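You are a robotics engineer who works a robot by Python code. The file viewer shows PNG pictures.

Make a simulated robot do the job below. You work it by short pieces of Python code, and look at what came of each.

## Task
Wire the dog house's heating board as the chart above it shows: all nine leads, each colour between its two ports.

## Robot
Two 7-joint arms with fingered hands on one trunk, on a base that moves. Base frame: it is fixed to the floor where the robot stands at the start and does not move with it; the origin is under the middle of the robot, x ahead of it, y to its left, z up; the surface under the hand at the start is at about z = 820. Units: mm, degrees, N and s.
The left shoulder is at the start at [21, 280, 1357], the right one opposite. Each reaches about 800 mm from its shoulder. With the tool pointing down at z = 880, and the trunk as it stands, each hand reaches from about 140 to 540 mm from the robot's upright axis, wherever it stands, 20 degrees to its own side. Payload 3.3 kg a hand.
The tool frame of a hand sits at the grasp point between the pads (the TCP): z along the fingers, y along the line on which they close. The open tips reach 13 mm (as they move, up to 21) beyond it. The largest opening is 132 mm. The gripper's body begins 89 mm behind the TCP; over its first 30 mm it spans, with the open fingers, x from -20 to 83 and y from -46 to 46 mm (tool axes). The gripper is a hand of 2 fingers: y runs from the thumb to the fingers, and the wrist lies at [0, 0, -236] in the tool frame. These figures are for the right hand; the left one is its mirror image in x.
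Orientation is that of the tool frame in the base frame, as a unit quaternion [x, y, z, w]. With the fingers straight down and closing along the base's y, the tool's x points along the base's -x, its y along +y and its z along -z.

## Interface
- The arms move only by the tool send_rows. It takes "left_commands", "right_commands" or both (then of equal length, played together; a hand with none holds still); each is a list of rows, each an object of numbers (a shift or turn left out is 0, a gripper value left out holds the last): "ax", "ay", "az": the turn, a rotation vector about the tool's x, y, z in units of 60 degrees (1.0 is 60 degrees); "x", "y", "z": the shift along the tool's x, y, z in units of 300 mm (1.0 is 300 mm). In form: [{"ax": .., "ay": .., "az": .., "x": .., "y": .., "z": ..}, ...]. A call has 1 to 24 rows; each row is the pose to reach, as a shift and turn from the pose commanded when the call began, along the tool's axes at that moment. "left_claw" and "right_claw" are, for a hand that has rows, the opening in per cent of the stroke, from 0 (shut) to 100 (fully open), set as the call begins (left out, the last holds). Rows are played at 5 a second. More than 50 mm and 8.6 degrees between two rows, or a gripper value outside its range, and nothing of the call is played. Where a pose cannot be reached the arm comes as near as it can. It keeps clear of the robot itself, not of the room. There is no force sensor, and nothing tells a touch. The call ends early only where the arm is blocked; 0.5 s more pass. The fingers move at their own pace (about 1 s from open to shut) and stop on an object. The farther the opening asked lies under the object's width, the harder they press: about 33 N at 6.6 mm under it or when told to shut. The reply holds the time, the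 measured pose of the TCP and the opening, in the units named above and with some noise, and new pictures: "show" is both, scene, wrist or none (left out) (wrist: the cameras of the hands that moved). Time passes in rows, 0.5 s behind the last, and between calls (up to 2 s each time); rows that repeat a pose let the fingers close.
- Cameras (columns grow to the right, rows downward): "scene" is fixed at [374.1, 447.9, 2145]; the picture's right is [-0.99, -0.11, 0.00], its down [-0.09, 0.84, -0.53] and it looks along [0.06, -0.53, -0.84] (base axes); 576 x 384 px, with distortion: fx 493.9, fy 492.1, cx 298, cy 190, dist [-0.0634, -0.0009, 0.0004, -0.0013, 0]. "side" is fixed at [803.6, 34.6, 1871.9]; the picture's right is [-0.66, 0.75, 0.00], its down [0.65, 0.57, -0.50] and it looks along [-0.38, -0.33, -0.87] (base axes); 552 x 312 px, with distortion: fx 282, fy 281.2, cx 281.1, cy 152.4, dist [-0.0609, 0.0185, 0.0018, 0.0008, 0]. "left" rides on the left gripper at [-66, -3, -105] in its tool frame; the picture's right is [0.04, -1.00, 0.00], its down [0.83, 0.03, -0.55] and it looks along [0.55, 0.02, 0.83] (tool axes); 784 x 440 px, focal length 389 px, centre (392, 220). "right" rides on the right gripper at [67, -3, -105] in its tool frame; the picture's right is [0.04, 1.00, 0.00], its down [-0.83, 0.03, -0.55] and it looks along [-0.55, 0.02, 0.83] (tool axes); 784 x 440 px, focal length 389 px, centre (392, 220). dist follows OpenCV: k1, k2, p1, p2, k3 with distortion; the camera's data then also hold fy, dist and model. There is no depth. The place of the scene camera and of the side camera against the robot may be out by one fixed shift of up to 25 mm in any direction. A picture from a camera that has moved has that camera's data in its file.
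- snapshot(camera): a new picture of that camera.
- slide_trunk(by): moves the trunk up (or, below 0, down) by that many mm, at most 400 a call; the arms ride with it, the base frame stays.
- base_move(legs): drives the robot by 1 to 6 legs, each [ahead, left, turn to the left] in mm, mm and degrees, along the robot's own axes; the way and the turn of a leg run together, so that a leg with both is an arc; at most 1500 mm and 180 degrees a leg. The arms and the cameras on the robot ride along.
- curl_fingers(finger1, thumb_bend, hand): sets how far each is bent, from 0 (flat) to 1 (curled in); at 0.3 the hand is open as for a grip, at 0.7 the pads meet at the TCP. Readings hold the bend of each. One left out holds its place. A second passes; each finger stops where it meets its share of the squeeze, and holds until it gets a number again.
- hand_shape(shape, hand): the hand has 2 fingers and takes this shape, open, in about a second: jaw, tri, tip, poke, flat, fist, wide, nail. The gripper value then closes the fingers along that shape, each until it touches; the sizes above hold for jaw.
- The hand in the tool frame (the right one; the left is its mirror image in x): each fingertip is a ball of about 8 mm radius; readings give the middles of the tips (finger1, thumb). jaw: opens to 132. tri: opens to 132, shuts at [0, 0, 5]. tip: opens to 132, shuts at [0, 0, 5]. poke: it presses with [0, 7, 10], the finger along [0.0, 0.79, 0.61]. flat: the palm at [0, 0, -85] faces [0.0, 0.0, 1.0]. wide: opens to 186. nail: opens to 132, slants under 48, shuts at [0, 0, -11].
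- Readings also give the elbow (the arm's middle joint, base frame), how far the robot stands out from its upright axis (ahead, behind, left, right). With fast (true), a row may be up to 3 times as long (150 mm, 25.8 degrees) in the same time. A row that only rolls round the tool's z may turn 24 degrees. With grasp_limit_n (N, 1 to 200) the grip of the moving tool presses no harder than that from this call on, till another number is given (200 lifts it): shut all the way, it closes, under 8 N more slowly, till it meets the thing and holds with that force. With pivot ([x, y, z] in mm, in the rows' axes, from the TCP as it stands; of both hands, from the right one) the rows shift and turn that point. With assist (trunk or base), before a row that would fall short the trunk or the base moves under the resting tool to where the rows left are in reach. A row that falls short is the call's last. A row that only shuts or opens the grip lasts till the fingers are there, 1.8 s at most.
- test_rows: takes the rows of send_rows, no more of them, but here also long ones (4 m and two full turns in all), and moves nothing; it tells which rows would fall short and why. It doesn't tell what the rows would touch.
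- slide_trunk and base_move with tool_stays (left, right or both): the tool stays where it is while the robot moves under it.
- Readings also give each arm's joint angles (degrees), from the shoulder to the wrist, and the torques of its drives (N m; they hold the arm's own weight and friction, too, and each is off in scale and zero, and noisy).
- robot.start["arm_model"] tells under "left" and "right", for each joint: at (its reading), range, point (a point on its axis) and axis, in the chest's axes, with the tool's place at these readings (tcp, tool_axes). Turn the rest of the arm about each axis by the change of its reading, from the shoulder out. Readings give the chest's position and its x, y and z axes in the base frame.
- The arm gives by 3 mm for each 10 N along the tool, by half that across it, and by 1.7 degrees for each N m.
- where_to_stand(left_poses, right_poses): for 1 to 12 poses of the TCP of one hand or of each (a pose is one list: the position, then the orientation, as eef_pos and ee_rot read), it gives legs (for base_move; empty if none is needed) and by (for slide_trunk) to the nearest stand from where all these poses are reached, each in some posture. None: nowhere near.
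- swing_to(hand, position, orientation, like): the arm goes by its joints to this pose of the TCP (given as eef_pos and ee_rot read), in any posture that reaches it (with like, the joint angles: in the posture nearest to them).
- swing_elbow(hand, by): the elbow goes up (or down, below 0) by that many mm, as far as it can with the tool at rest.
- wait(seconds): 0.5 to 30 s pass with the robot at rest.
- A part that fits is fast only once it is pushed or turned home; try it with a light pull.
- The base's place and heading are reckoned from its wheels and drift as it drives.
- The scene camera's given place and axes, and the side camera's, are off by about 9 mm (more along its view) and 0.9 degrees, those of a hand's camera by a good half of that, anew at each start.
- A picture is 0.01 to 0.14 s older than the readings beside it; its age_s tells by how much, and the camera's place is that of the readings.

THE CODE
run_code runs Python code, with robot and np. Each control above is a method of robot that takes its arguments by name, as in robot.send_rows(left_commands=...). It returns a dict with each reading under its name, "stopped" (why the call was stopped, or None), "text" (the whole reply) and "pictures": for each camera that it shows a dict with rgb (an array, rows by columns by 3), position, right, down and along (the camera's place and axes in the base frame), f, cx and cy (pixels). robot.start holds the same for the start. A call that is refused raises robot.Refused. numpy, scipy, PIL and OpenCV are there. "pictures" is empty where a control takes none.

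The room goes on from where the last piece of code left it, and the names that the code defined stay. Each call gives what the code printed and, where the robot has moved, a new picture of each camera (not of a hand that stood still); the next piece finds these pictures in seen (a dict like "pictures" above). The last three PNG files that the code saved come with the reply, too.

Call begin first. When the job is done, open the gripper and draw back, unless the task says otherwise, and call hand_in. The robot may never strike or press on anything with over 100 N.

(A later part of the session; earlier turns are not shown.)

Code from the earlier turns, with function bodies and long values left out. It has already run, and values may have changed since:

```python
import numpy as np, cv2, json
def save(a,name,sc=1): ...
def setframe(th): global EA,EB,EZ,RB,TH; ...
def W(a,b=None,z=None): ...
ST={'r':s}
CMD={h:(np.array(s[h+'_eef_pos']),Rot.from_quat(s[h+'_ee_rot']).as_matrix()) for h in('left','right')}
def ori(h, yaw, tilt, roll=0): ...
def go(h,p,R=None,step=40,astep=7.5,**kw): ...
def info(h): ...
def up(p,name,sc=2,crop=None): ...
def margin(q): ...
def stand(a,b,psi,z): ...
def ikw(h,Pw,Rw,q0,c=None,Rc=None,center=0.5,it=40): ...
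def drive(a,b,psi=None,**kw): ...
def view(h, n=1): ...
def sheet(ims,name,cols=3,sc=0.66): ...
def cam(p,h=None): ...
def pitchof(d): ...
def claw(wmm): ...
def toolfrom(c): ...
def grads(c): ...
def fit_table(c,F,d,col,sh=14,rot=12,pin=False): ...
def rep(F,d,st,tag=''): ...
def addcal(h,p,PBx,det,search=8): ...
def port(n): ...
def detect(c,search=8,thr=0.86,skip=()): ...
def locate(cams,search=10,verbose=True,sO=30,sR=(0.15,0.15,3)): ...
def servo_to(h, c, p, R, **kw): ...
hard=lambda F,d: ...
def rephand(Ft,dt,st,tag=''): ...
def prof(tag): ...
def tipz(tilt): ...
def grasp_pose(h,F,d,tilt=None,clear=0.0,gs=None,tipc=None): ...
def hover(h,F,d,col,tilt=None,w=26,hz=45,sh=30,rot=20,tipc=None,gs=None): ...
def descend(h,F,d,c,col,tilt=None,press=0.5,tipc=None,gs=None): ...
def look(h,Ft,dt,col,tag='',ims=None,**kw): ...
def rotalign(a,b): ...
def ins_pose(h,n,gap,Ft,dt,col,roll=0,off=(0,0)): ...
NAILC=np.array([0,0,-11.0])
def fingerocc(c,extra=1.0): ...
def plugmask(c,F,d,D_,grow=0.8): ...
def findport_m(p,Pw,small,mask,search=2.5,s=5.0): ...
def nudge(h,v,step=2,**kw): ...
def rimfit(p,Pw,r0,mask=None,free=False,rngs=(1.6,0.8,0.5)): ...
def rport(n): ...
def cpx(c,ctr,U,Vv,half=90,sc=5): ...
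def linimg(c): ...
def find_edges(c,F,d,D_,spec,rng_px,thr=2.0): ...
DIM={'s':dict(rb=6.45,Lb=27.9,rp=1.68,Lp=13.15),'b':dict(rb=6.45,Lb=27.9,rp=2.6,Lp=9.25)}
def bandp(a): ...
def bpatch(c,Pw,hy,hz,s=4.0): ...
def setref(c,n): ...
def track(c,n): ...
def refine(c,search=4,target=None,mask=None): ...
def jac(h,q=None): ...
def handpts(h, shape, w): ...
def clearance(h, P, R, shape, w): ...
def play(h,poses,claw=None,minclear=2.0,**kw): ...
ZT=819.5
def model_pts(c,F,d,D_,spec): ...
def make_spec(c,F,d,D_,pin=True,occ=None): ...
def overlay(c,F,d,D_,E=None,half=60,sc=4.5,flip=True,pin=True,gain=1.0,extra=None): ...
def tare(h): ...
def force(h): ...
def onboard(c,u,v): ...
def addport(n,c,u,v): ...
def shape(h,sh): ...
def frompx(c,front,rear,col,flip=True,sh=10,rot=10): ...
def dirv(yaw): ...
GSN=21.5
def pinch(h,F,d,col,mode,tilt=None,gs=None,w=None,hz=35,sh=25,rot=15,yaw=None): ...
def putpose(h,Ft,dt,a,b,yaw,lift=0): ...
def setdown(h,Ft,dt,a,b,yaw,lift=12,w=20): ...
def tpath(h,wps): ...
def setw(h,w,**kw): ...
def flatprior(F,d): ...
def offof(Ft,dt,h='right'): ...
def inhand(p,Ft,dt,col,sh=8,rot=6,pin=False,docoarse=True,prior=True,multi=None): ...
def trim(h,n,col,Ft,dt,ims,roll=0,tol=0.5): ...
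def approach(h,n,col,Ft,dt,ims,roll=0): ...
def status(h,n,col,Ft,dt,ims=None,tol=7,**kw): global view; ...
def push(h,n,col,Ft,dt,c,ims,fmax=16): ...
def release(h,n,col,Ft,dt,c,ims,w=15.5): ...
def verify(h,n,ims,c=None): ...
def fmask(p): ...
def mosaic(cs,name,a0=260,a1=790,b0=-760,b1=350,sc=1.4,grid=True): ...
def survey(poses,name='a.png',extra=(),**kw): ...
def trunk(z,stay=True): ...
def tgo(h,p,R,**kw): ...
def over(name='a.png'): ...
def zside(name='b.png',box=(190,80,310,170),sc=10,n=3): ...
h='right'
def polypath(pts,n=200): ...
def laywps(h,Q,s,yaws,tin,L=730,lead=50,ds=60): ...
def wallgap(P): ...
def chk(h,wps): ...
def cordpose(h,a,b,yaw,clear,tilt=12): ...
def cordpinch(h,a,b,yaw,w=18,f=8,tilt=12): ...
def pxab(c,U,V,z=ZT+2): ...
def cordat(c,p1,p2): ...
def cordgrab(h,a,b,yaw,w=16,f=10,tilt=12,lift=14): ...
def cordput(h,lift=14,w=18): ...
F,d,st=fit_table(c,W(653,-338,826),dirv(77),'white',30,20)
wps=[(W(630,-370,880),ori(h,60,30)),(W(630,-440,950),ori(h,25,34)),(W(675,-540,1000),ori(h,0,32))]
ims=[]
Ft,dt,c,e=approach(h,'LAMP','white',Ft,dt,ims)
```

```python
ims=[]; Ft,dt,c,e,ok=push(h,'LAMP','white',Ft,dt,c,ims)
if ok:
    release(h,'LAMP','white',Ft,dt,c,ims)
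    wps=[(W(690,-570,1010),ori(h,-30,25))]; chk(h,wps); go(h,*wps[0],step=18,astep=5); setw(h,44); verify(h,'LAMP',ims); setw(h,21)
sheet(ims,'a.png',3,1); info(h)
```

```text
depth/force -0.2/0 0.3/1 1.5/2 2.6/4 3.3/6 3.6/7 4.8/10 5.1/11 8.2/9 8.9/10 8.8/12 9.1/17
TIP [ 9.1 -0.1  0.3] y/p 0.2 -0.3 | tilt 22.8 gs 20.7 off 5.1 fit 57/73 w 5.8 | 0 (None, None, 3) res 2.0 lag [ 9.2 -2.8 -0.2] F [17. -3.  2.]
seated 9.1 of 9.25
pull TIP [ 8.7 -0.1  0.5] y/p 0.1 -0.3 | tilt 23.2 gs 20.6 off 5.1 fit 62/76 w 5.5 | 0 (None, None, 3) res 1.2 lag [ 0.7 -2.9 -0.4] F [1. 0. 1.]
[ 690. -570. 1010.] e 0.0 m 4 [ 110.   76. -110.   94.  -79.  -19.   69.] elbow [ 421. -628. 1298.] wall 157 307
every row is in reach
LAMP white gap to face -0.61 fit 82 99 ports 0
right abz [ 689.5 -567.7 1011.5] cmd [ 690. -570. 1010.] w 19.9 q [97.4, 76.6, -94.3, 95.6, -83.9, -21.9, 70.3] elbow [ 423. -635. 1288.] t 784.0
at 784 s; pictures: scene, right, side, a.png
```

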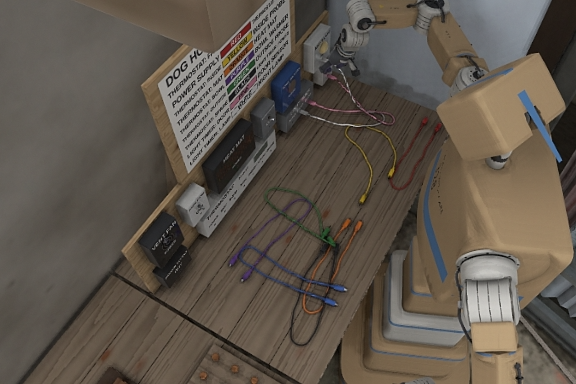

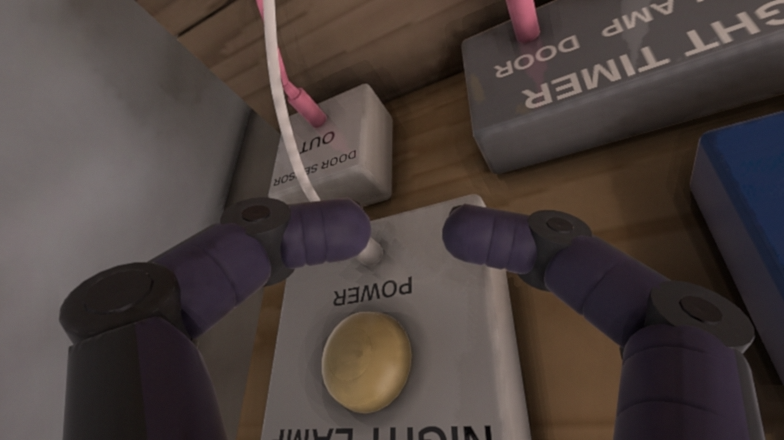

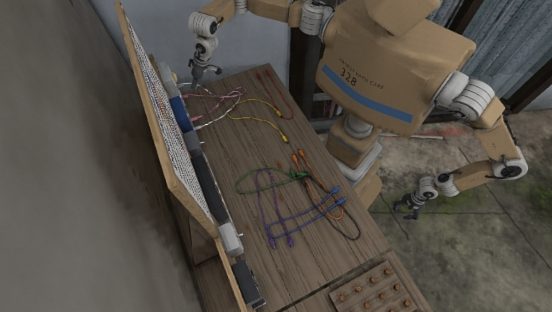

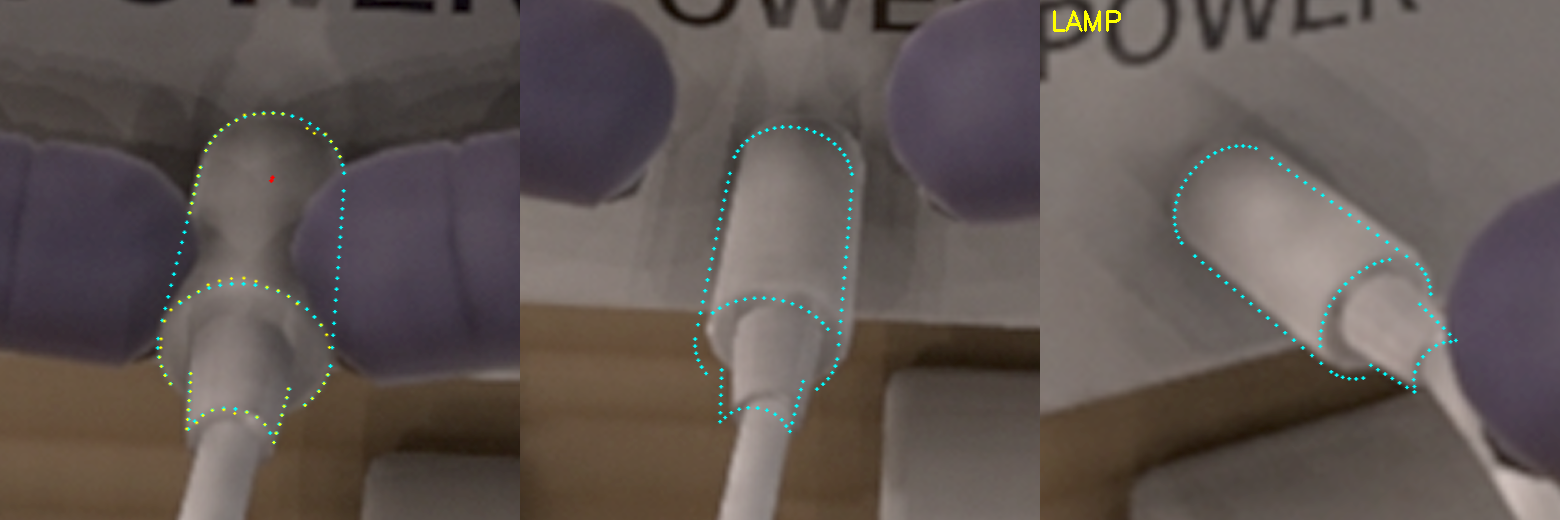

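```python
go(h,W(660,-450,1000),ori(h,0,22),step=25); go(h,W(620,-350,980),ori(h,10,15),step=25); 
drive(87,-50); trunk(1420); print(ST['r']['right_shape'])
cs=survey([(560,-170,1010,0,5),(540,60,1010,20,5),(400,120,1010,30,0),(390,-120,1010,10,0),(400,-380,1010,0,0)],b0=-620,b1=340,sc=1.6)
locate(cs[:2])
```

```text
base [ 91. -55.] 22.4 [421.0, 300.0, 571.0, 577.0]
chest z 1419.6
nail
NOT MOVED right hand would fall short: row 1 (row 1: the arm would meet the robot's body; short by 60.0 mm and 5.0 degrees; no clear posture reaches the last pose from here; it does with the base 71.0 mm ahead and 71.0 to the left; it does with the tool turned by [15.0, 2.0, 0.0] degrees about the base axes; with assist the robot looks for a place from which the rows are in reach)
locate [10, 5] shift [ 0.8 -3.  -0.6] rot [-0.04  0.15 -0.05] max res 5.8 O [ 755.9 -266.8  862.9]
at 803 s; pictures: scene, right, left, side, a.png
```

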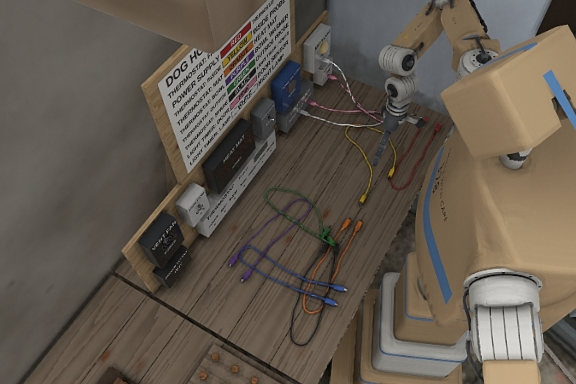

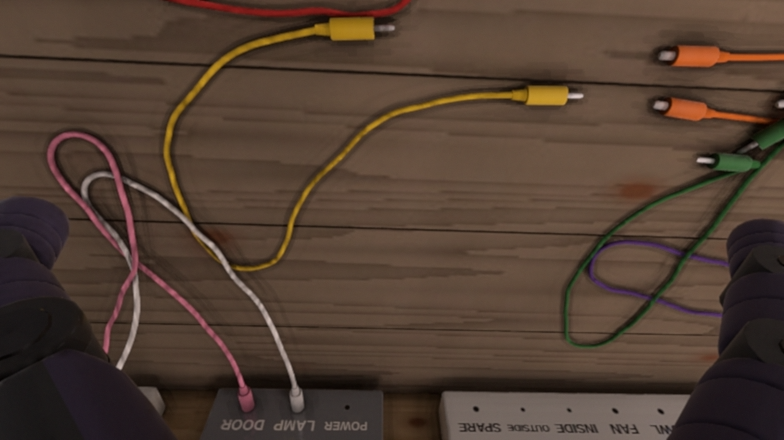

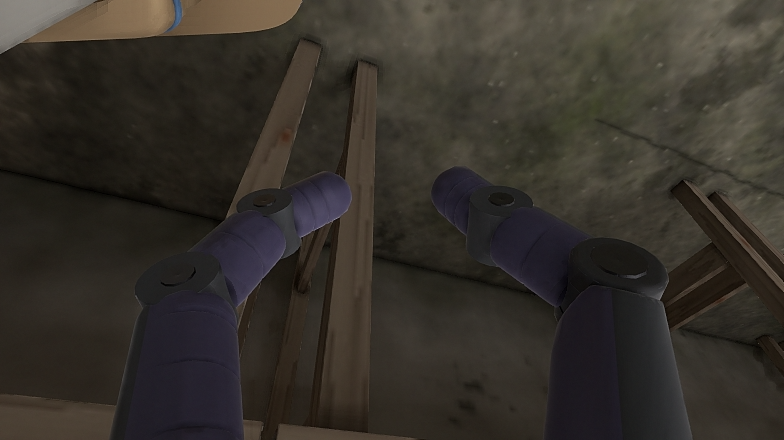

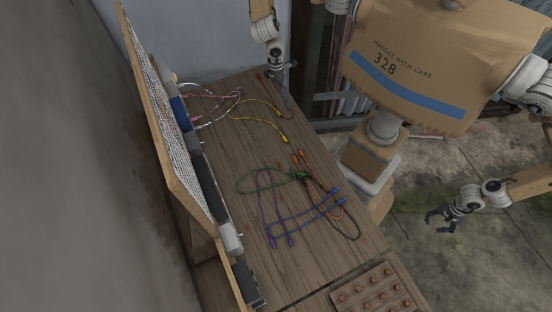

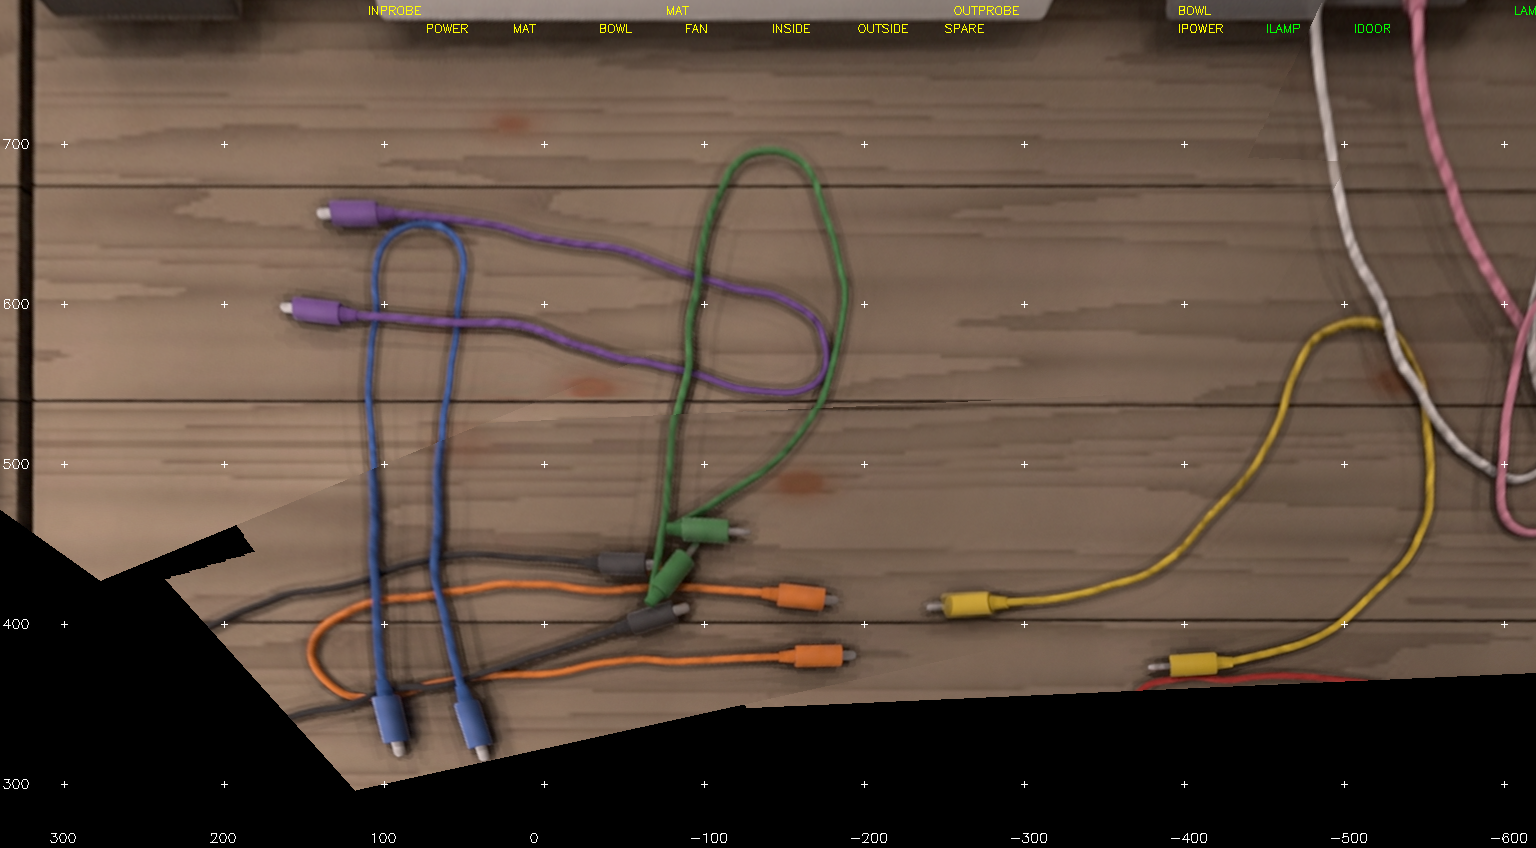

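```python
def reachmap(h,pts,yaws,zs,a0=91,b0=-55,psi=22.4,tilt=28):
    q0=np.array([70,50,-100,90,-40,0,0.]) if h=='right' else np.array([70,50,-100,90,-40,0,0.])
    for a,b in pts:
        for z in zs:
            c_,Rc_=stand(a0,b0,psi,z); row=[]
            for y in yaws:
                R=ori(h,y,tilt); P=W(a,b,ZT+11)-R@NAILC; best=-99
                for j7 in(np.clip(40-y,-165,165),np.clip(40-y+360,-165,165) if y>150 else np.clip(40-y-360,-165,165)):
                    q=q0.copy(); q[6]=j7; q,e,pt=ikw(h,P,R,q,c_,Rc_,it=40)
                    if e<1.5: best=max(best,margin(q))
                row.append('%4d'%best)
            print((a,b),z,''.join(row))
yaws=list(range(-180,181,30)); print(' '*16,''.join('%4d'%y for y in yaws))
reachmap(h,[(500,-20),(430,-180),(520,-250),(340,70),(620,130),(330,-680)],yaws,[1280,1360])
```

```text
-180-150-120 -90 -60 -30   0  30  60  90 120 150 180
(500, -20) 1280    8 -99 -99 -99   2   2   6  22  36  34  28  23   8
(500, -20) 1360  -99 -99 -99 -99   8  19  32  45  50  42  31   3 -99
(430, -180) 1280   18  15  13  12   4 -99   2  14  17  26  31  23  18
(430, -180) 1360   21  18  14   5 -99   6  35  32  35  43  36  26  21
(520, -250) 1280   17  11   8 -99   2   4  25  25  32  41  27  20  17
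(520, -250) 1360   13 -99   5   4   3  22  41  42  49  47  32  27  13
(340, 70) 1280    6 -99 -99 -99 -99 -99 -99   2  31  30  29  25   6
(340, 70) 1360  -99 -99 -99 -99 -99 -99  11  22  33  35  31  18 -99
(620, 130) 1280  -99 -99 -99 -99 -99 -99 -99   9  12 -99 -99 -99 -99
(620, 130) 1360  -99 -99 -99 -99 -99 -99 -99 -99 -99 -99 -99 -99 -99
(330, -680) 1280    5  11  27  40  39  32  17  13 -99 -99  20  20   5
(330, -680) 1360   12  17  35  57  49  41  28  23 -99 -99 -99 -99  12
at 803 s; pictures: none, as the robot has not moved
```

```python
go(h,W(470,-250,990),ori(h,60,5),step=30); shape(h,'nail'); trunk(1350)
def cordmove(h,g,wps,tilt=3,lift=14,ims=None,step=10):
    c=cordgrab(h,*g,tilt=tilt,lift=lift)
    if ims is not None: ims.append(cv2.resize(c['rgb'][::-1,::-1][60:400,190:590],None,fx=1.3,fy=1.3))
    for a,b,y,z in wps: go(h,*cordpose(h,a,b,y,z,tilt),step=step,astep=6)
    if ims is not None: ims.append(cv2.resize(view(h,1)['rgb'][::-1,::-1],None,fx=0.66,fy=0.66))
    go(h,*cordpose(h,a,b,y,3,tilt),step=6); play(h,[CMD[h]]*3,claw=claw(18)); go(h,CMD[h][0]+EZ*45,step=12)
ims=[]
go(h,W(500,-145,900),ori(h,130,3),step=30)
cordmove(h,(500,-144,128),[(530,-200,120,14),(545,-270,110,12)],ims=ims)
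go(h,W(500,-150,900),ori(h,120,5)); c=cam(view(h,2)); up(c,'a.png',1.5); save(ims[0],'b.png')
```

```text
chest z 1348.3
F [-0.  0. -1.]
at 828 s; pictures: scene, right, left, side, a.png, b.png
```

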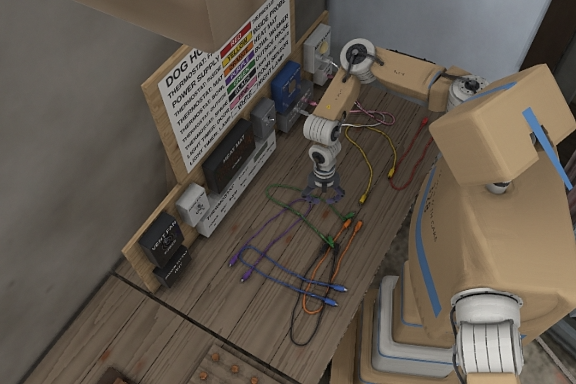

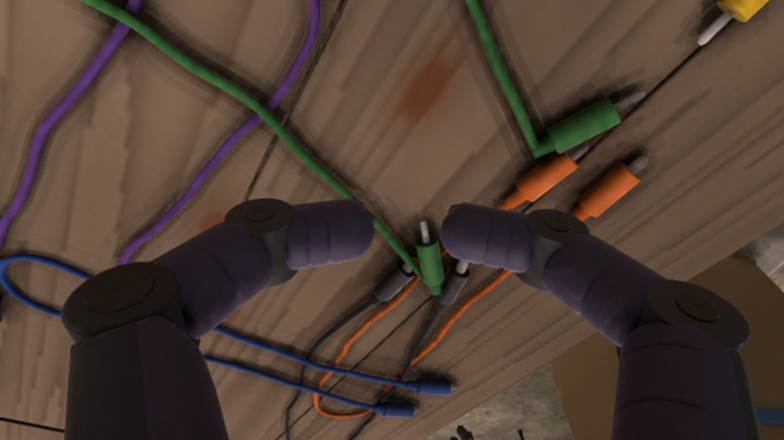

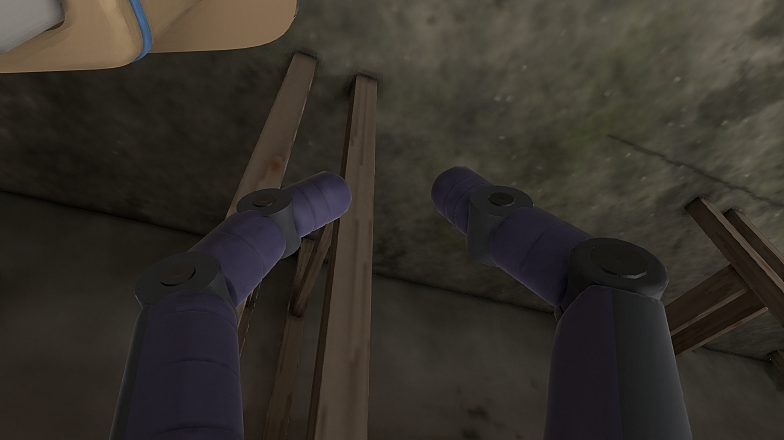

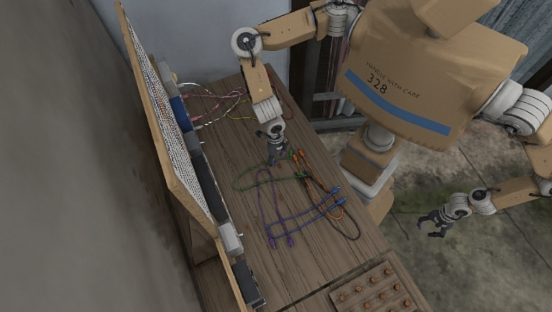

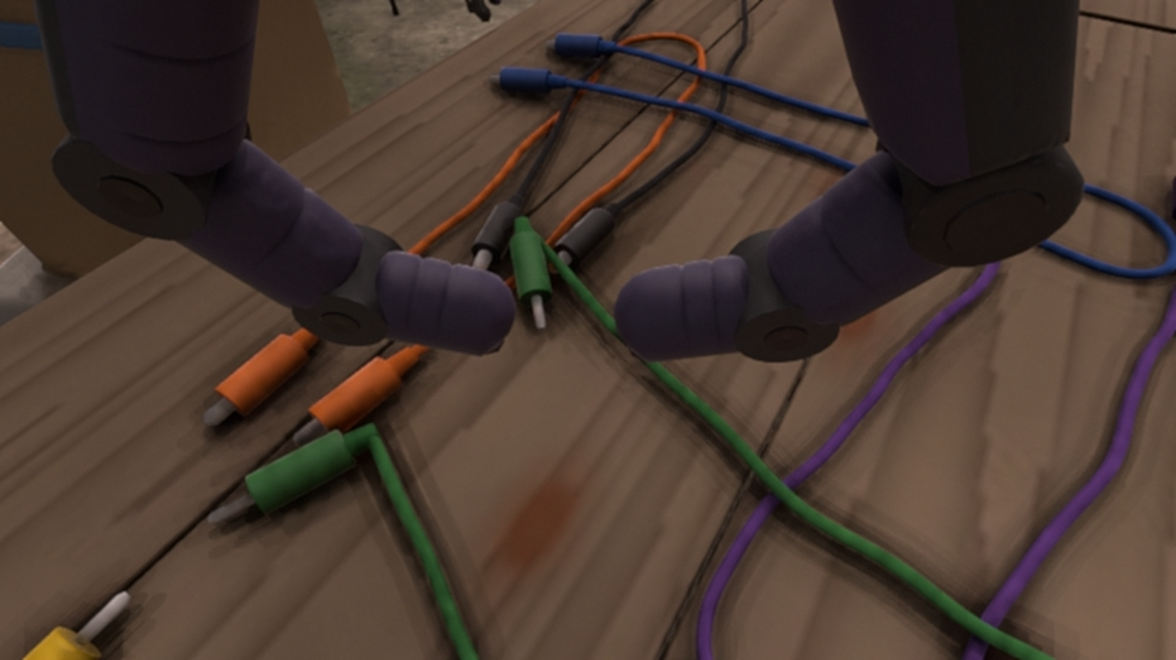

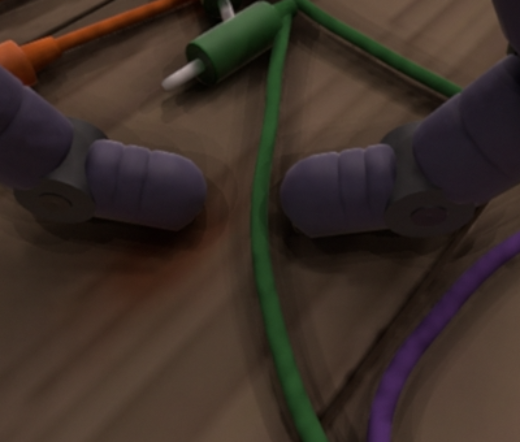

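```python
s_=4/3
print(pxab(c,372*s_,430*s_,ZT+6))
a_,b_,y_=cordat(c,(466*s_,645*s_),(440*s_,585*s_))
c1=cordgrab(h,a_,b_,y_,tilt=3)
go(h,*cordpose(h,a_+20,b_-10,y_,85,3),step=10); go(h,*cordpose(h,570,-300,110,85,3),step=12)
c=cam(view(h,3)); up(c,'a.png',1.5); zside(box=(200,90,330,200),sc=7)
```

```text
[ 430.78377557 -167.20376153]
cord [ 488. -195.] 154
F [-0. -0. -1.]
at 842 s; pictures: scene, right, side, a.png, b.png
```

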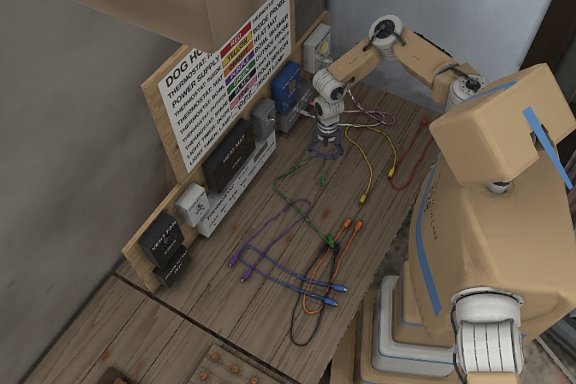

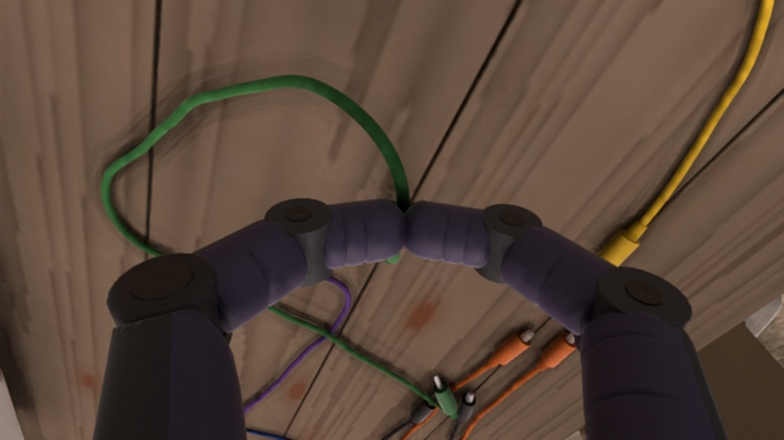

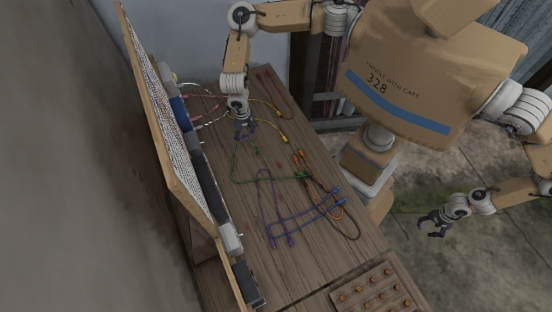

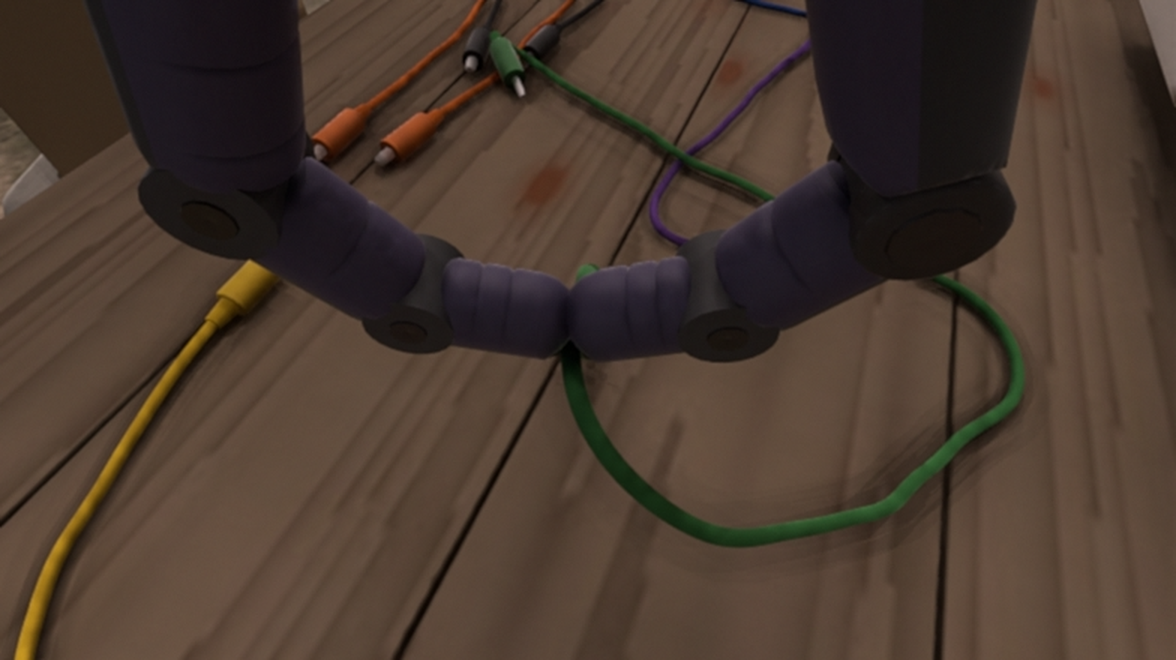

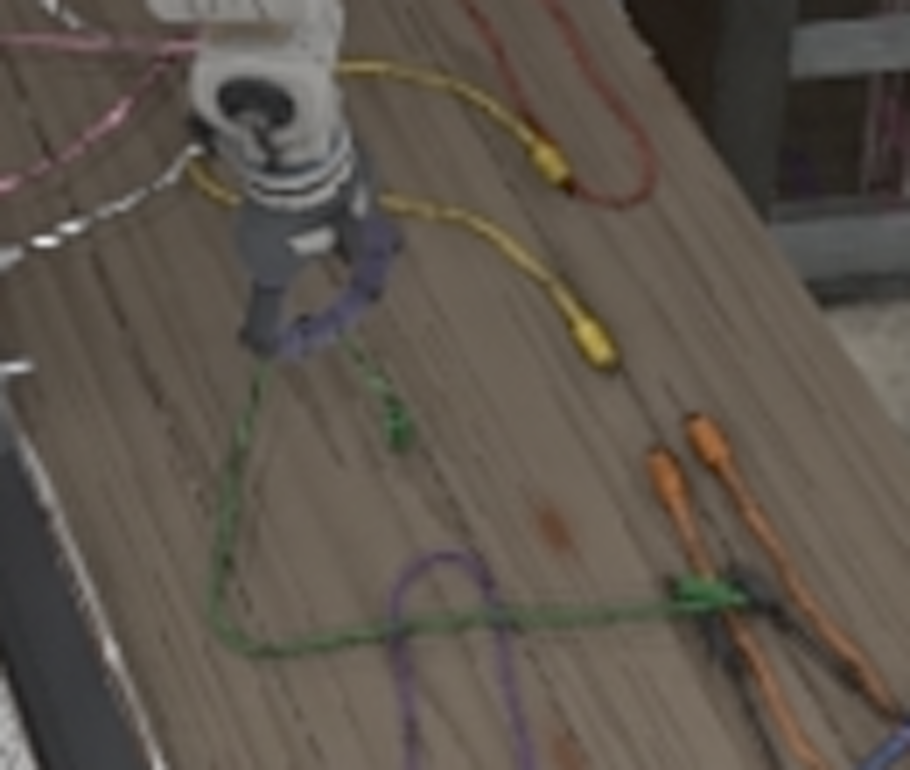

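```python
def cordlay(h,a,b,yaw,z0=70,tilt=3,back=70):
    u=np.array([np.cos(np.radians(yaw)),np.sin(np.radians(yaw))])
    for s,z in [(0,z0),(0.25,z0*0.8),(0.5,z0*0.55),(0.75,z0*0.3),(1.0,8)]:
        x=np.array([a,b])-u*back*s; go(h,*cordpose(h,x[0],x[1],yaw,z,tilt),step=8)
    go(h,*cordpose(h,x[0],x[1],yaw,3,tilt),step=6); play(h,[CMD[h]]*3,claw=claw(18)); go(h,CMD[h][0]+EZ*55,step=14)
    return x
x=cordlay(h,565,-290,100)
go(h,W(550,-280,890),ori(h,100,15)); c=cam(view(h,2)); up(c,'a.png',1.5)
```

```text
at 853 s; pictures: scene, right, side, a.png
```

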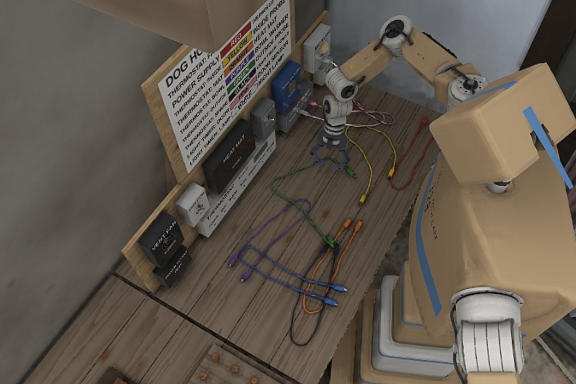

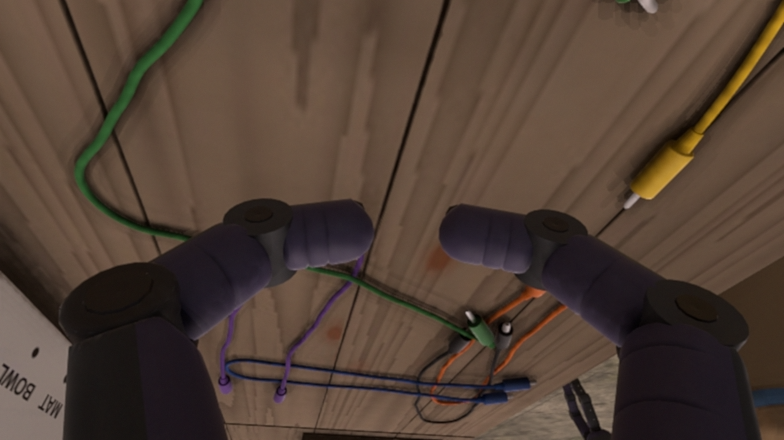

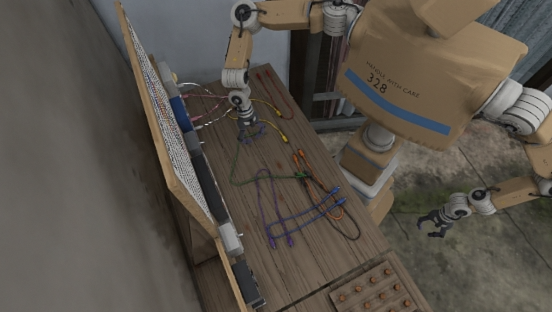

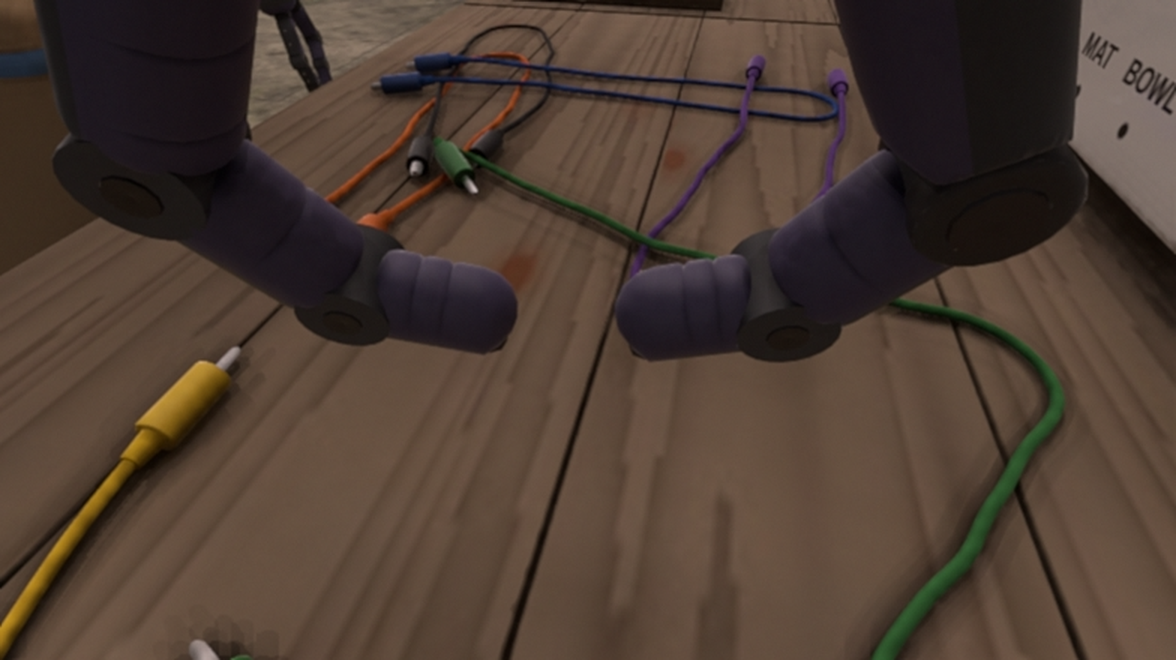

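```python
go(h,W(495,-335,885),ori(h,140,18)); c=cam(view(h,2)); up(c,'a.png',1.0); info(h)
```

```text
right abz [ 492.9 -334.9  885.9] cmd [ 495. -335.  885.] w 18.1 q [80.9, 66.2, -122.1, 92.8, -49.9, 12.8, -91.7] elbow [ 445. -492. 1313.] t 854.7
at 855 s; pictures: scene, right, side, a.png
```

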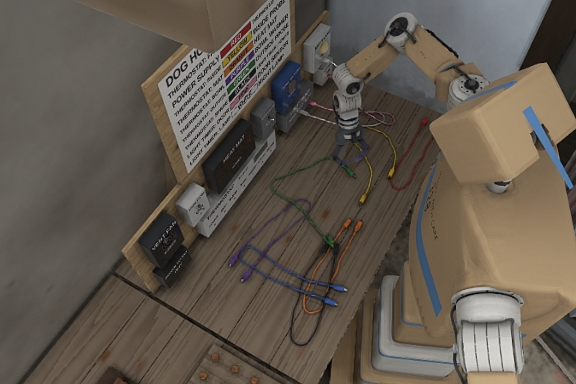

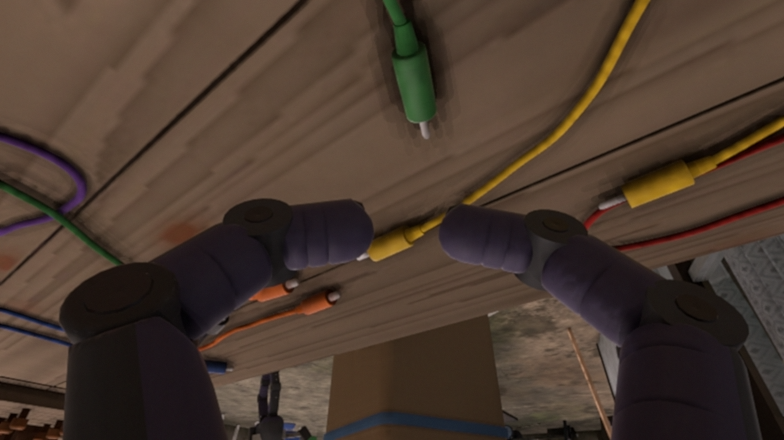

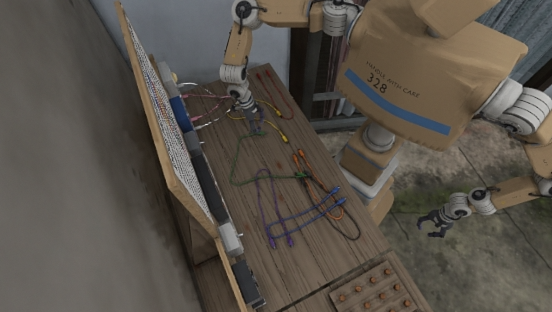

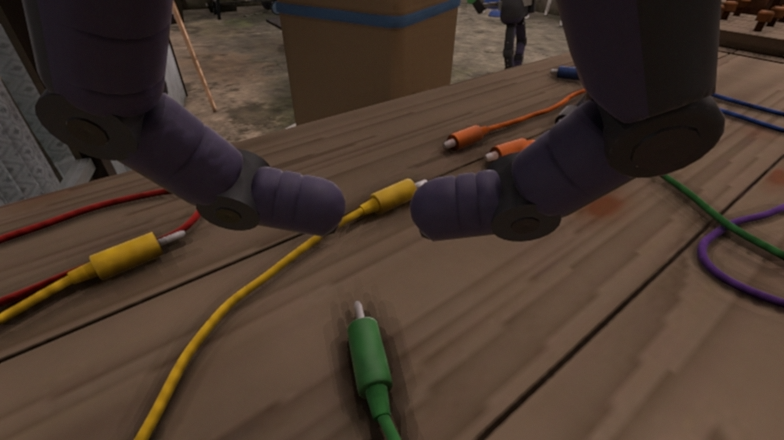

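```python
F,d=frompx(c,(421,117),(408,55),'green',flip=False)
G,R=grasp_pose(h,F,d,28,0,gs=GSN,tipc=NAILC); chk(h,[(G+EZ*35,R),(G,R)])
Ft,dt,ims=pinch(h,F,d,'green','nail')
wps=[(W(490,-320,890),ori(h,130,28)),(W(530,-270,920),ori(h,70,30)),(W(600,-220,910),ori(h,10,30)),(W(680,-212,890),ori(h,0,28))]
chk(h,wps+[ins_pose(h,'T_OUTSIDE',-13,Ft,dt,'green')]); sheet(ims,'a.png',3,0.7)
```

```text
green F [ 483.1 -335.5  825.9] yaw 156.1 pitch -0.7 n 103 inl 85 med 0.17
[ 498. -342.  856.] e 0.0 m 25 [  71.   50. -122.   62.  -56.   34. -119.] elbow [ 471. -421. 1271.] wall 370 435
[ 498. -342.  821.] e 0.0 m 25 [  65.   44. -122.   51.  -53.   38. -121.] elbow [ 469. -398. 1241.] wall 392 435
every row is in reach
hover F [ 483.6 -336.1  825.5] yaw 156.0 pitch -1.0 n 100 inl 72 med 0.29
near F [ 480.7 -334.5  825.9] yaw 155.6 pitch 0.6 n 97 inl 73 med 0.25
down: along 1.3 side -0.2 up 4.0 z 829.0 lag 1.4 F [-0.  1. -3.]
held (w0 9.6) Ft [-17.9    0.84   3.3 ] tilt 24.6 side 3.6 gs 22.2 off [2.3 0.1 5. ] n 69 inl 53 med 0.23 w 6.7
[ 490. -320.  890.] e 0.0 m 29 [  67.   67. -104.   83.  -54.   24.  -92.] elbow [ 429. -492. 1289.] wall 291 408
[ 530. -270.  920.] e 0.0 m 33 [ 47.  81. -86. 111. -28.  -5. -29.] elbow [ 375. -541. 1301.] wall 229 413
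[ 600. -220.  910.] e 0.0 m 33 [ 47.  56. -75. 110. -50. -52.  42.] elbow [ 431. -458. 1229.] wall 324 548
[ 680. -212.  890.] e 0.0 m 32 [ 52.  45. -73.  83. -52. -45.  40.] elbow [ 456. -401. 1216.] wall 385 597
[ 738. -212.  859.] e 0.0 m 37 [ 57.  32. -74.  50. -46. -32.  26.] elbow [ 471. -336. 1211.] wall 452 620
every row is in reach
at 864 s; pictures: scene, right, side, a.png
```

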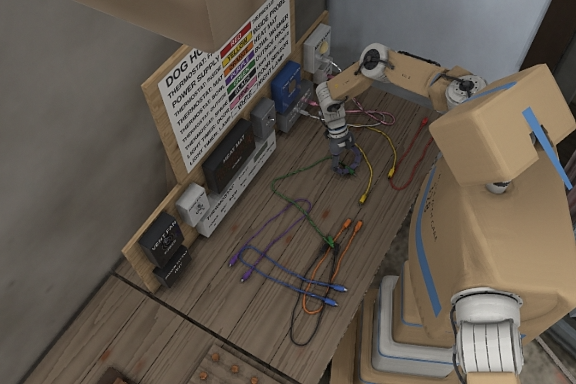

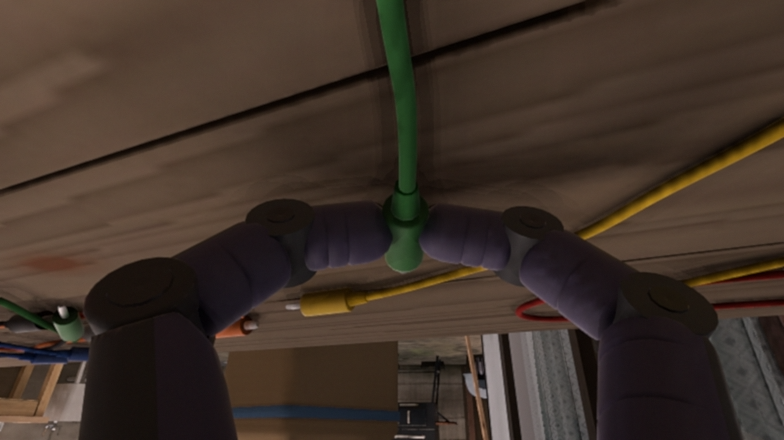

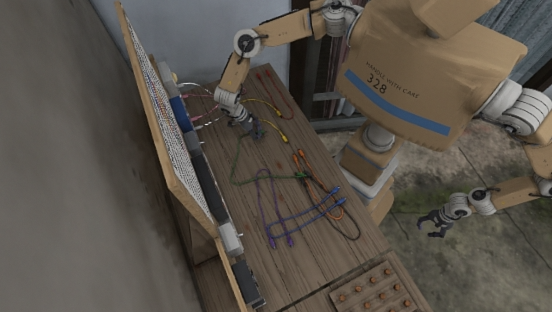

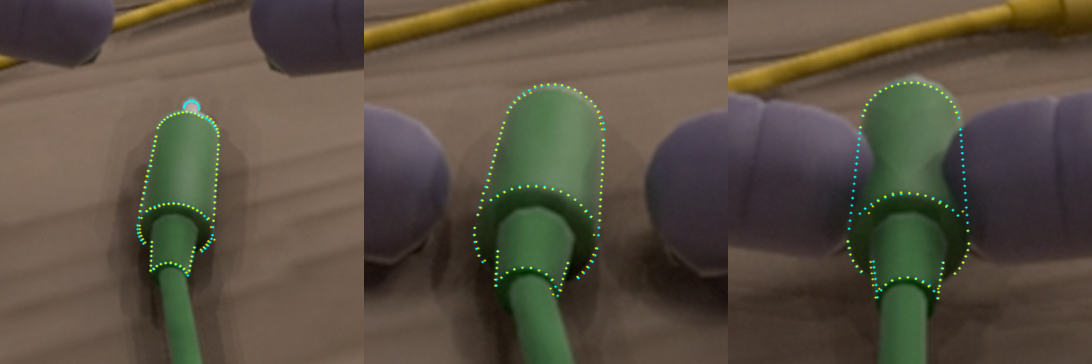

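```python
for P,R in wps[:3]: go(h,P,R,step=18,astep=6)
c1=cam(view(h,2)); go(h,*wps[3],step=18); c2=cam(view(h,2)); locate([c1,c2])
ims=[]; Ft,dt,p=look(h,Ft,dt,'green','held',ims)
Ft,dt,c,e=approach(h,'T_OUTSIDE','green',Ft,dt,ims); sheet(ims,'a.png',3,1); info(h)
```

```text
locate [1, 1] shift [0.8 1.3 0.6] rot [ 0.   -0.   -0.36] max res 0.1 O [ 756.7 -265.4  863.6]
held Ft [-16.57  -0.6    0.08] tilt 17.2 side 1.2 gs 19.1 off [1.7 0.6 5.3] n 76 inl 56 med 0.28 w 5.8
 TIP [-25.    2.9  -1.6] y/p 1.2 1.4 | tilt 15.9 gs 20.7 off 7.4 fit 44/71 w 4.9 | 2 (0.98, 47, 0) res 2.2 lag [ 0.7 -2.1  0.6] F [-1. -0.  1.]
 TIP [-21.2  -1.2   0.2] y/p -0.9 -0.6 | tilt 16.3 gs 20.7 off 7.4 fit 40/76 w 4.9 | 3 (0.98, 47, 0) res 3.2 lag [ 1.  -1.5  0. ] F [-1.  0. -0.]
 TIP [-9.1  0.7 -0.3] y/p 0.9 0.2 | tilt 16.3 gs 19.5 off 6.4 fit 47/72 w 4.9 | 1 (0.97, 48, 3) res 3.5 lag [ 0.8 -1.4  1.4] F [-1.  0.  1.]
 TIP [-1.6  0.4 -0.3] y/p 0.9 0.1 | tilt 16.4 gs 19.6 off 6.5 fit 44/72 w 4.8 | 1 (0.81, 24, 3) res 2.0 lag [-1.  -1.5  1.4] F [-1. -0.  2.]
right abz [ 724.7 -212.   860. ] cmd [ 724.9 -212.3  860.8] w 4.8 q [67.4, 29.1, -92.3, 45.2, -53.7, -15.3, 37.6] elbow [ 492. -319. 1239.] t 880.8
at 881 s; pictures: scene, right, side, a.png
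```

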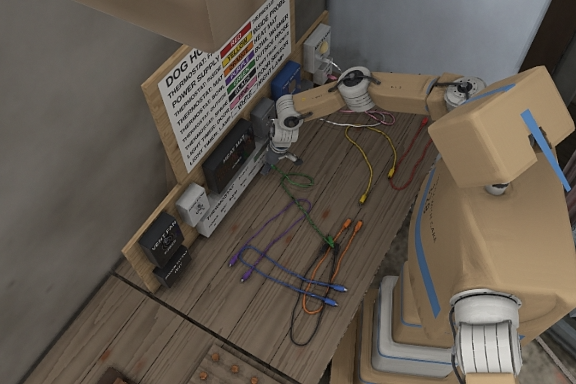

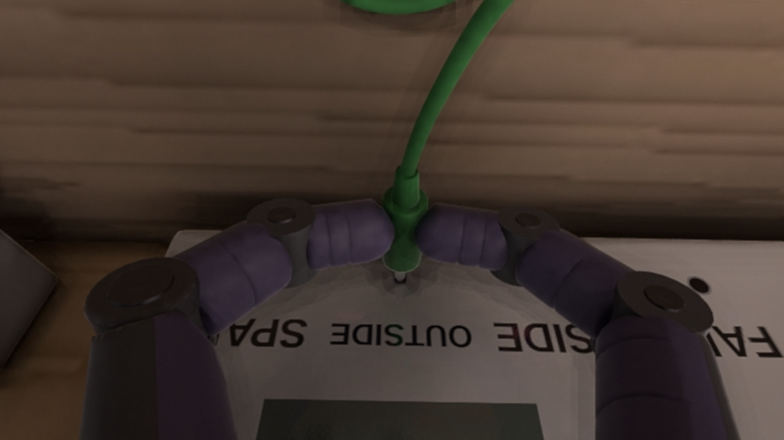

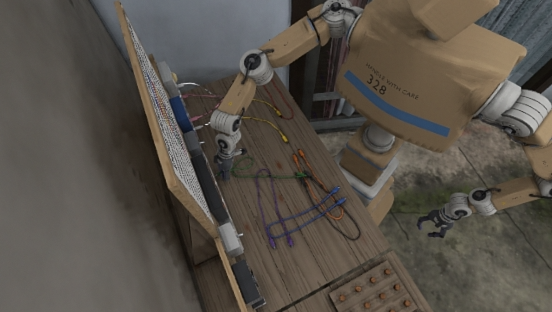

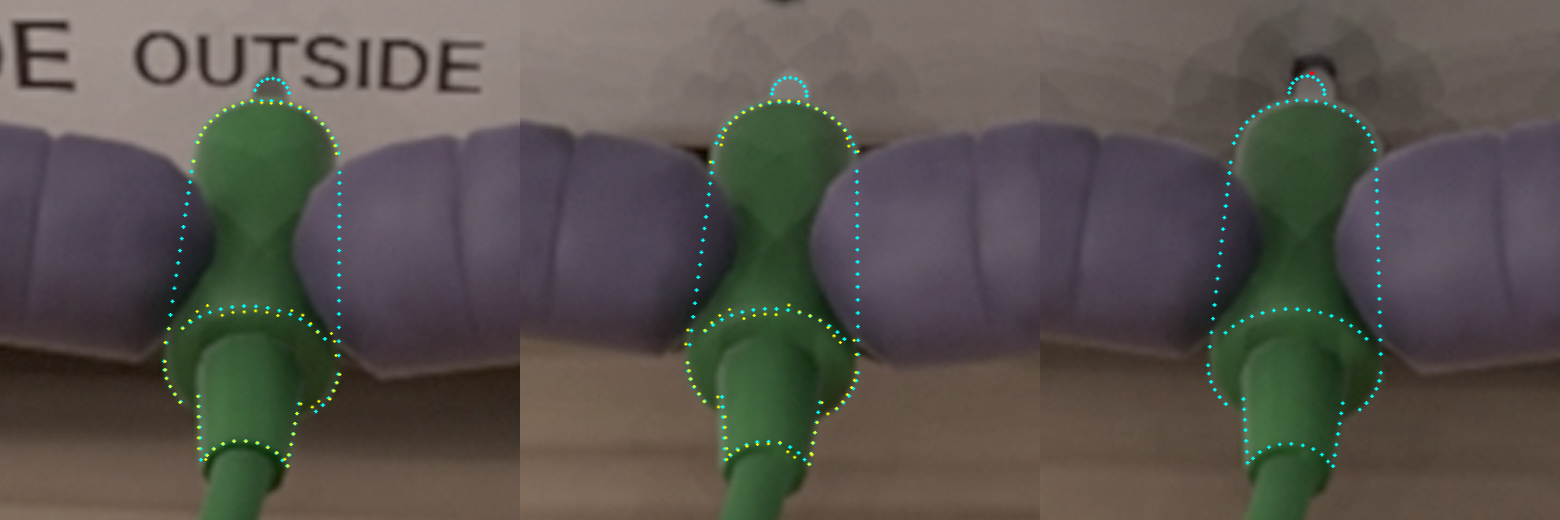

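```python
cl=clearance(h,*ins_pose(h,'T_OUTSIDE',-13.2,Ft,dt,'green'),'nail',5); print(cl)
ims=[]
if cl>0:
    Ft,dt,c,e,ok=push(h,'T_OUTSIDE','green',Ft,dt,c,ims)
    if ok: release(h,'T_OUTSIDE','green',Ft,dt,c,ims)
    sheet(ims,'a.png',3,1)
info(h)
```

```text
2.9
SLIP 0.4
depth/force -0.6/0 -0.1/0 1.5/0 1.2/0
TIP [ 1.2 -1.6 -1.9] y/p -2.3 -3.6 | tilt 20.1 gs 18.9 off 5.8 fit 16/23 w 0.0 | 1 (0.98, 24, 3) res 3.3 lag [ 0.3 -1.4  1.8] F [ 0.  0. -1.]
NOT seated 1.2 of 13.15
right abz [ 728.7 -211.9  859.9] cmd [ 730.1 -212.3  860.8] w 0.0 q [66.9, 26.9, -93.1, 40.2, -52.3, -13.2, 35.7] elbow [ 491. -309. 1241.] t 885.3
at 885 s; pictures: scene, right, side, a.png
```

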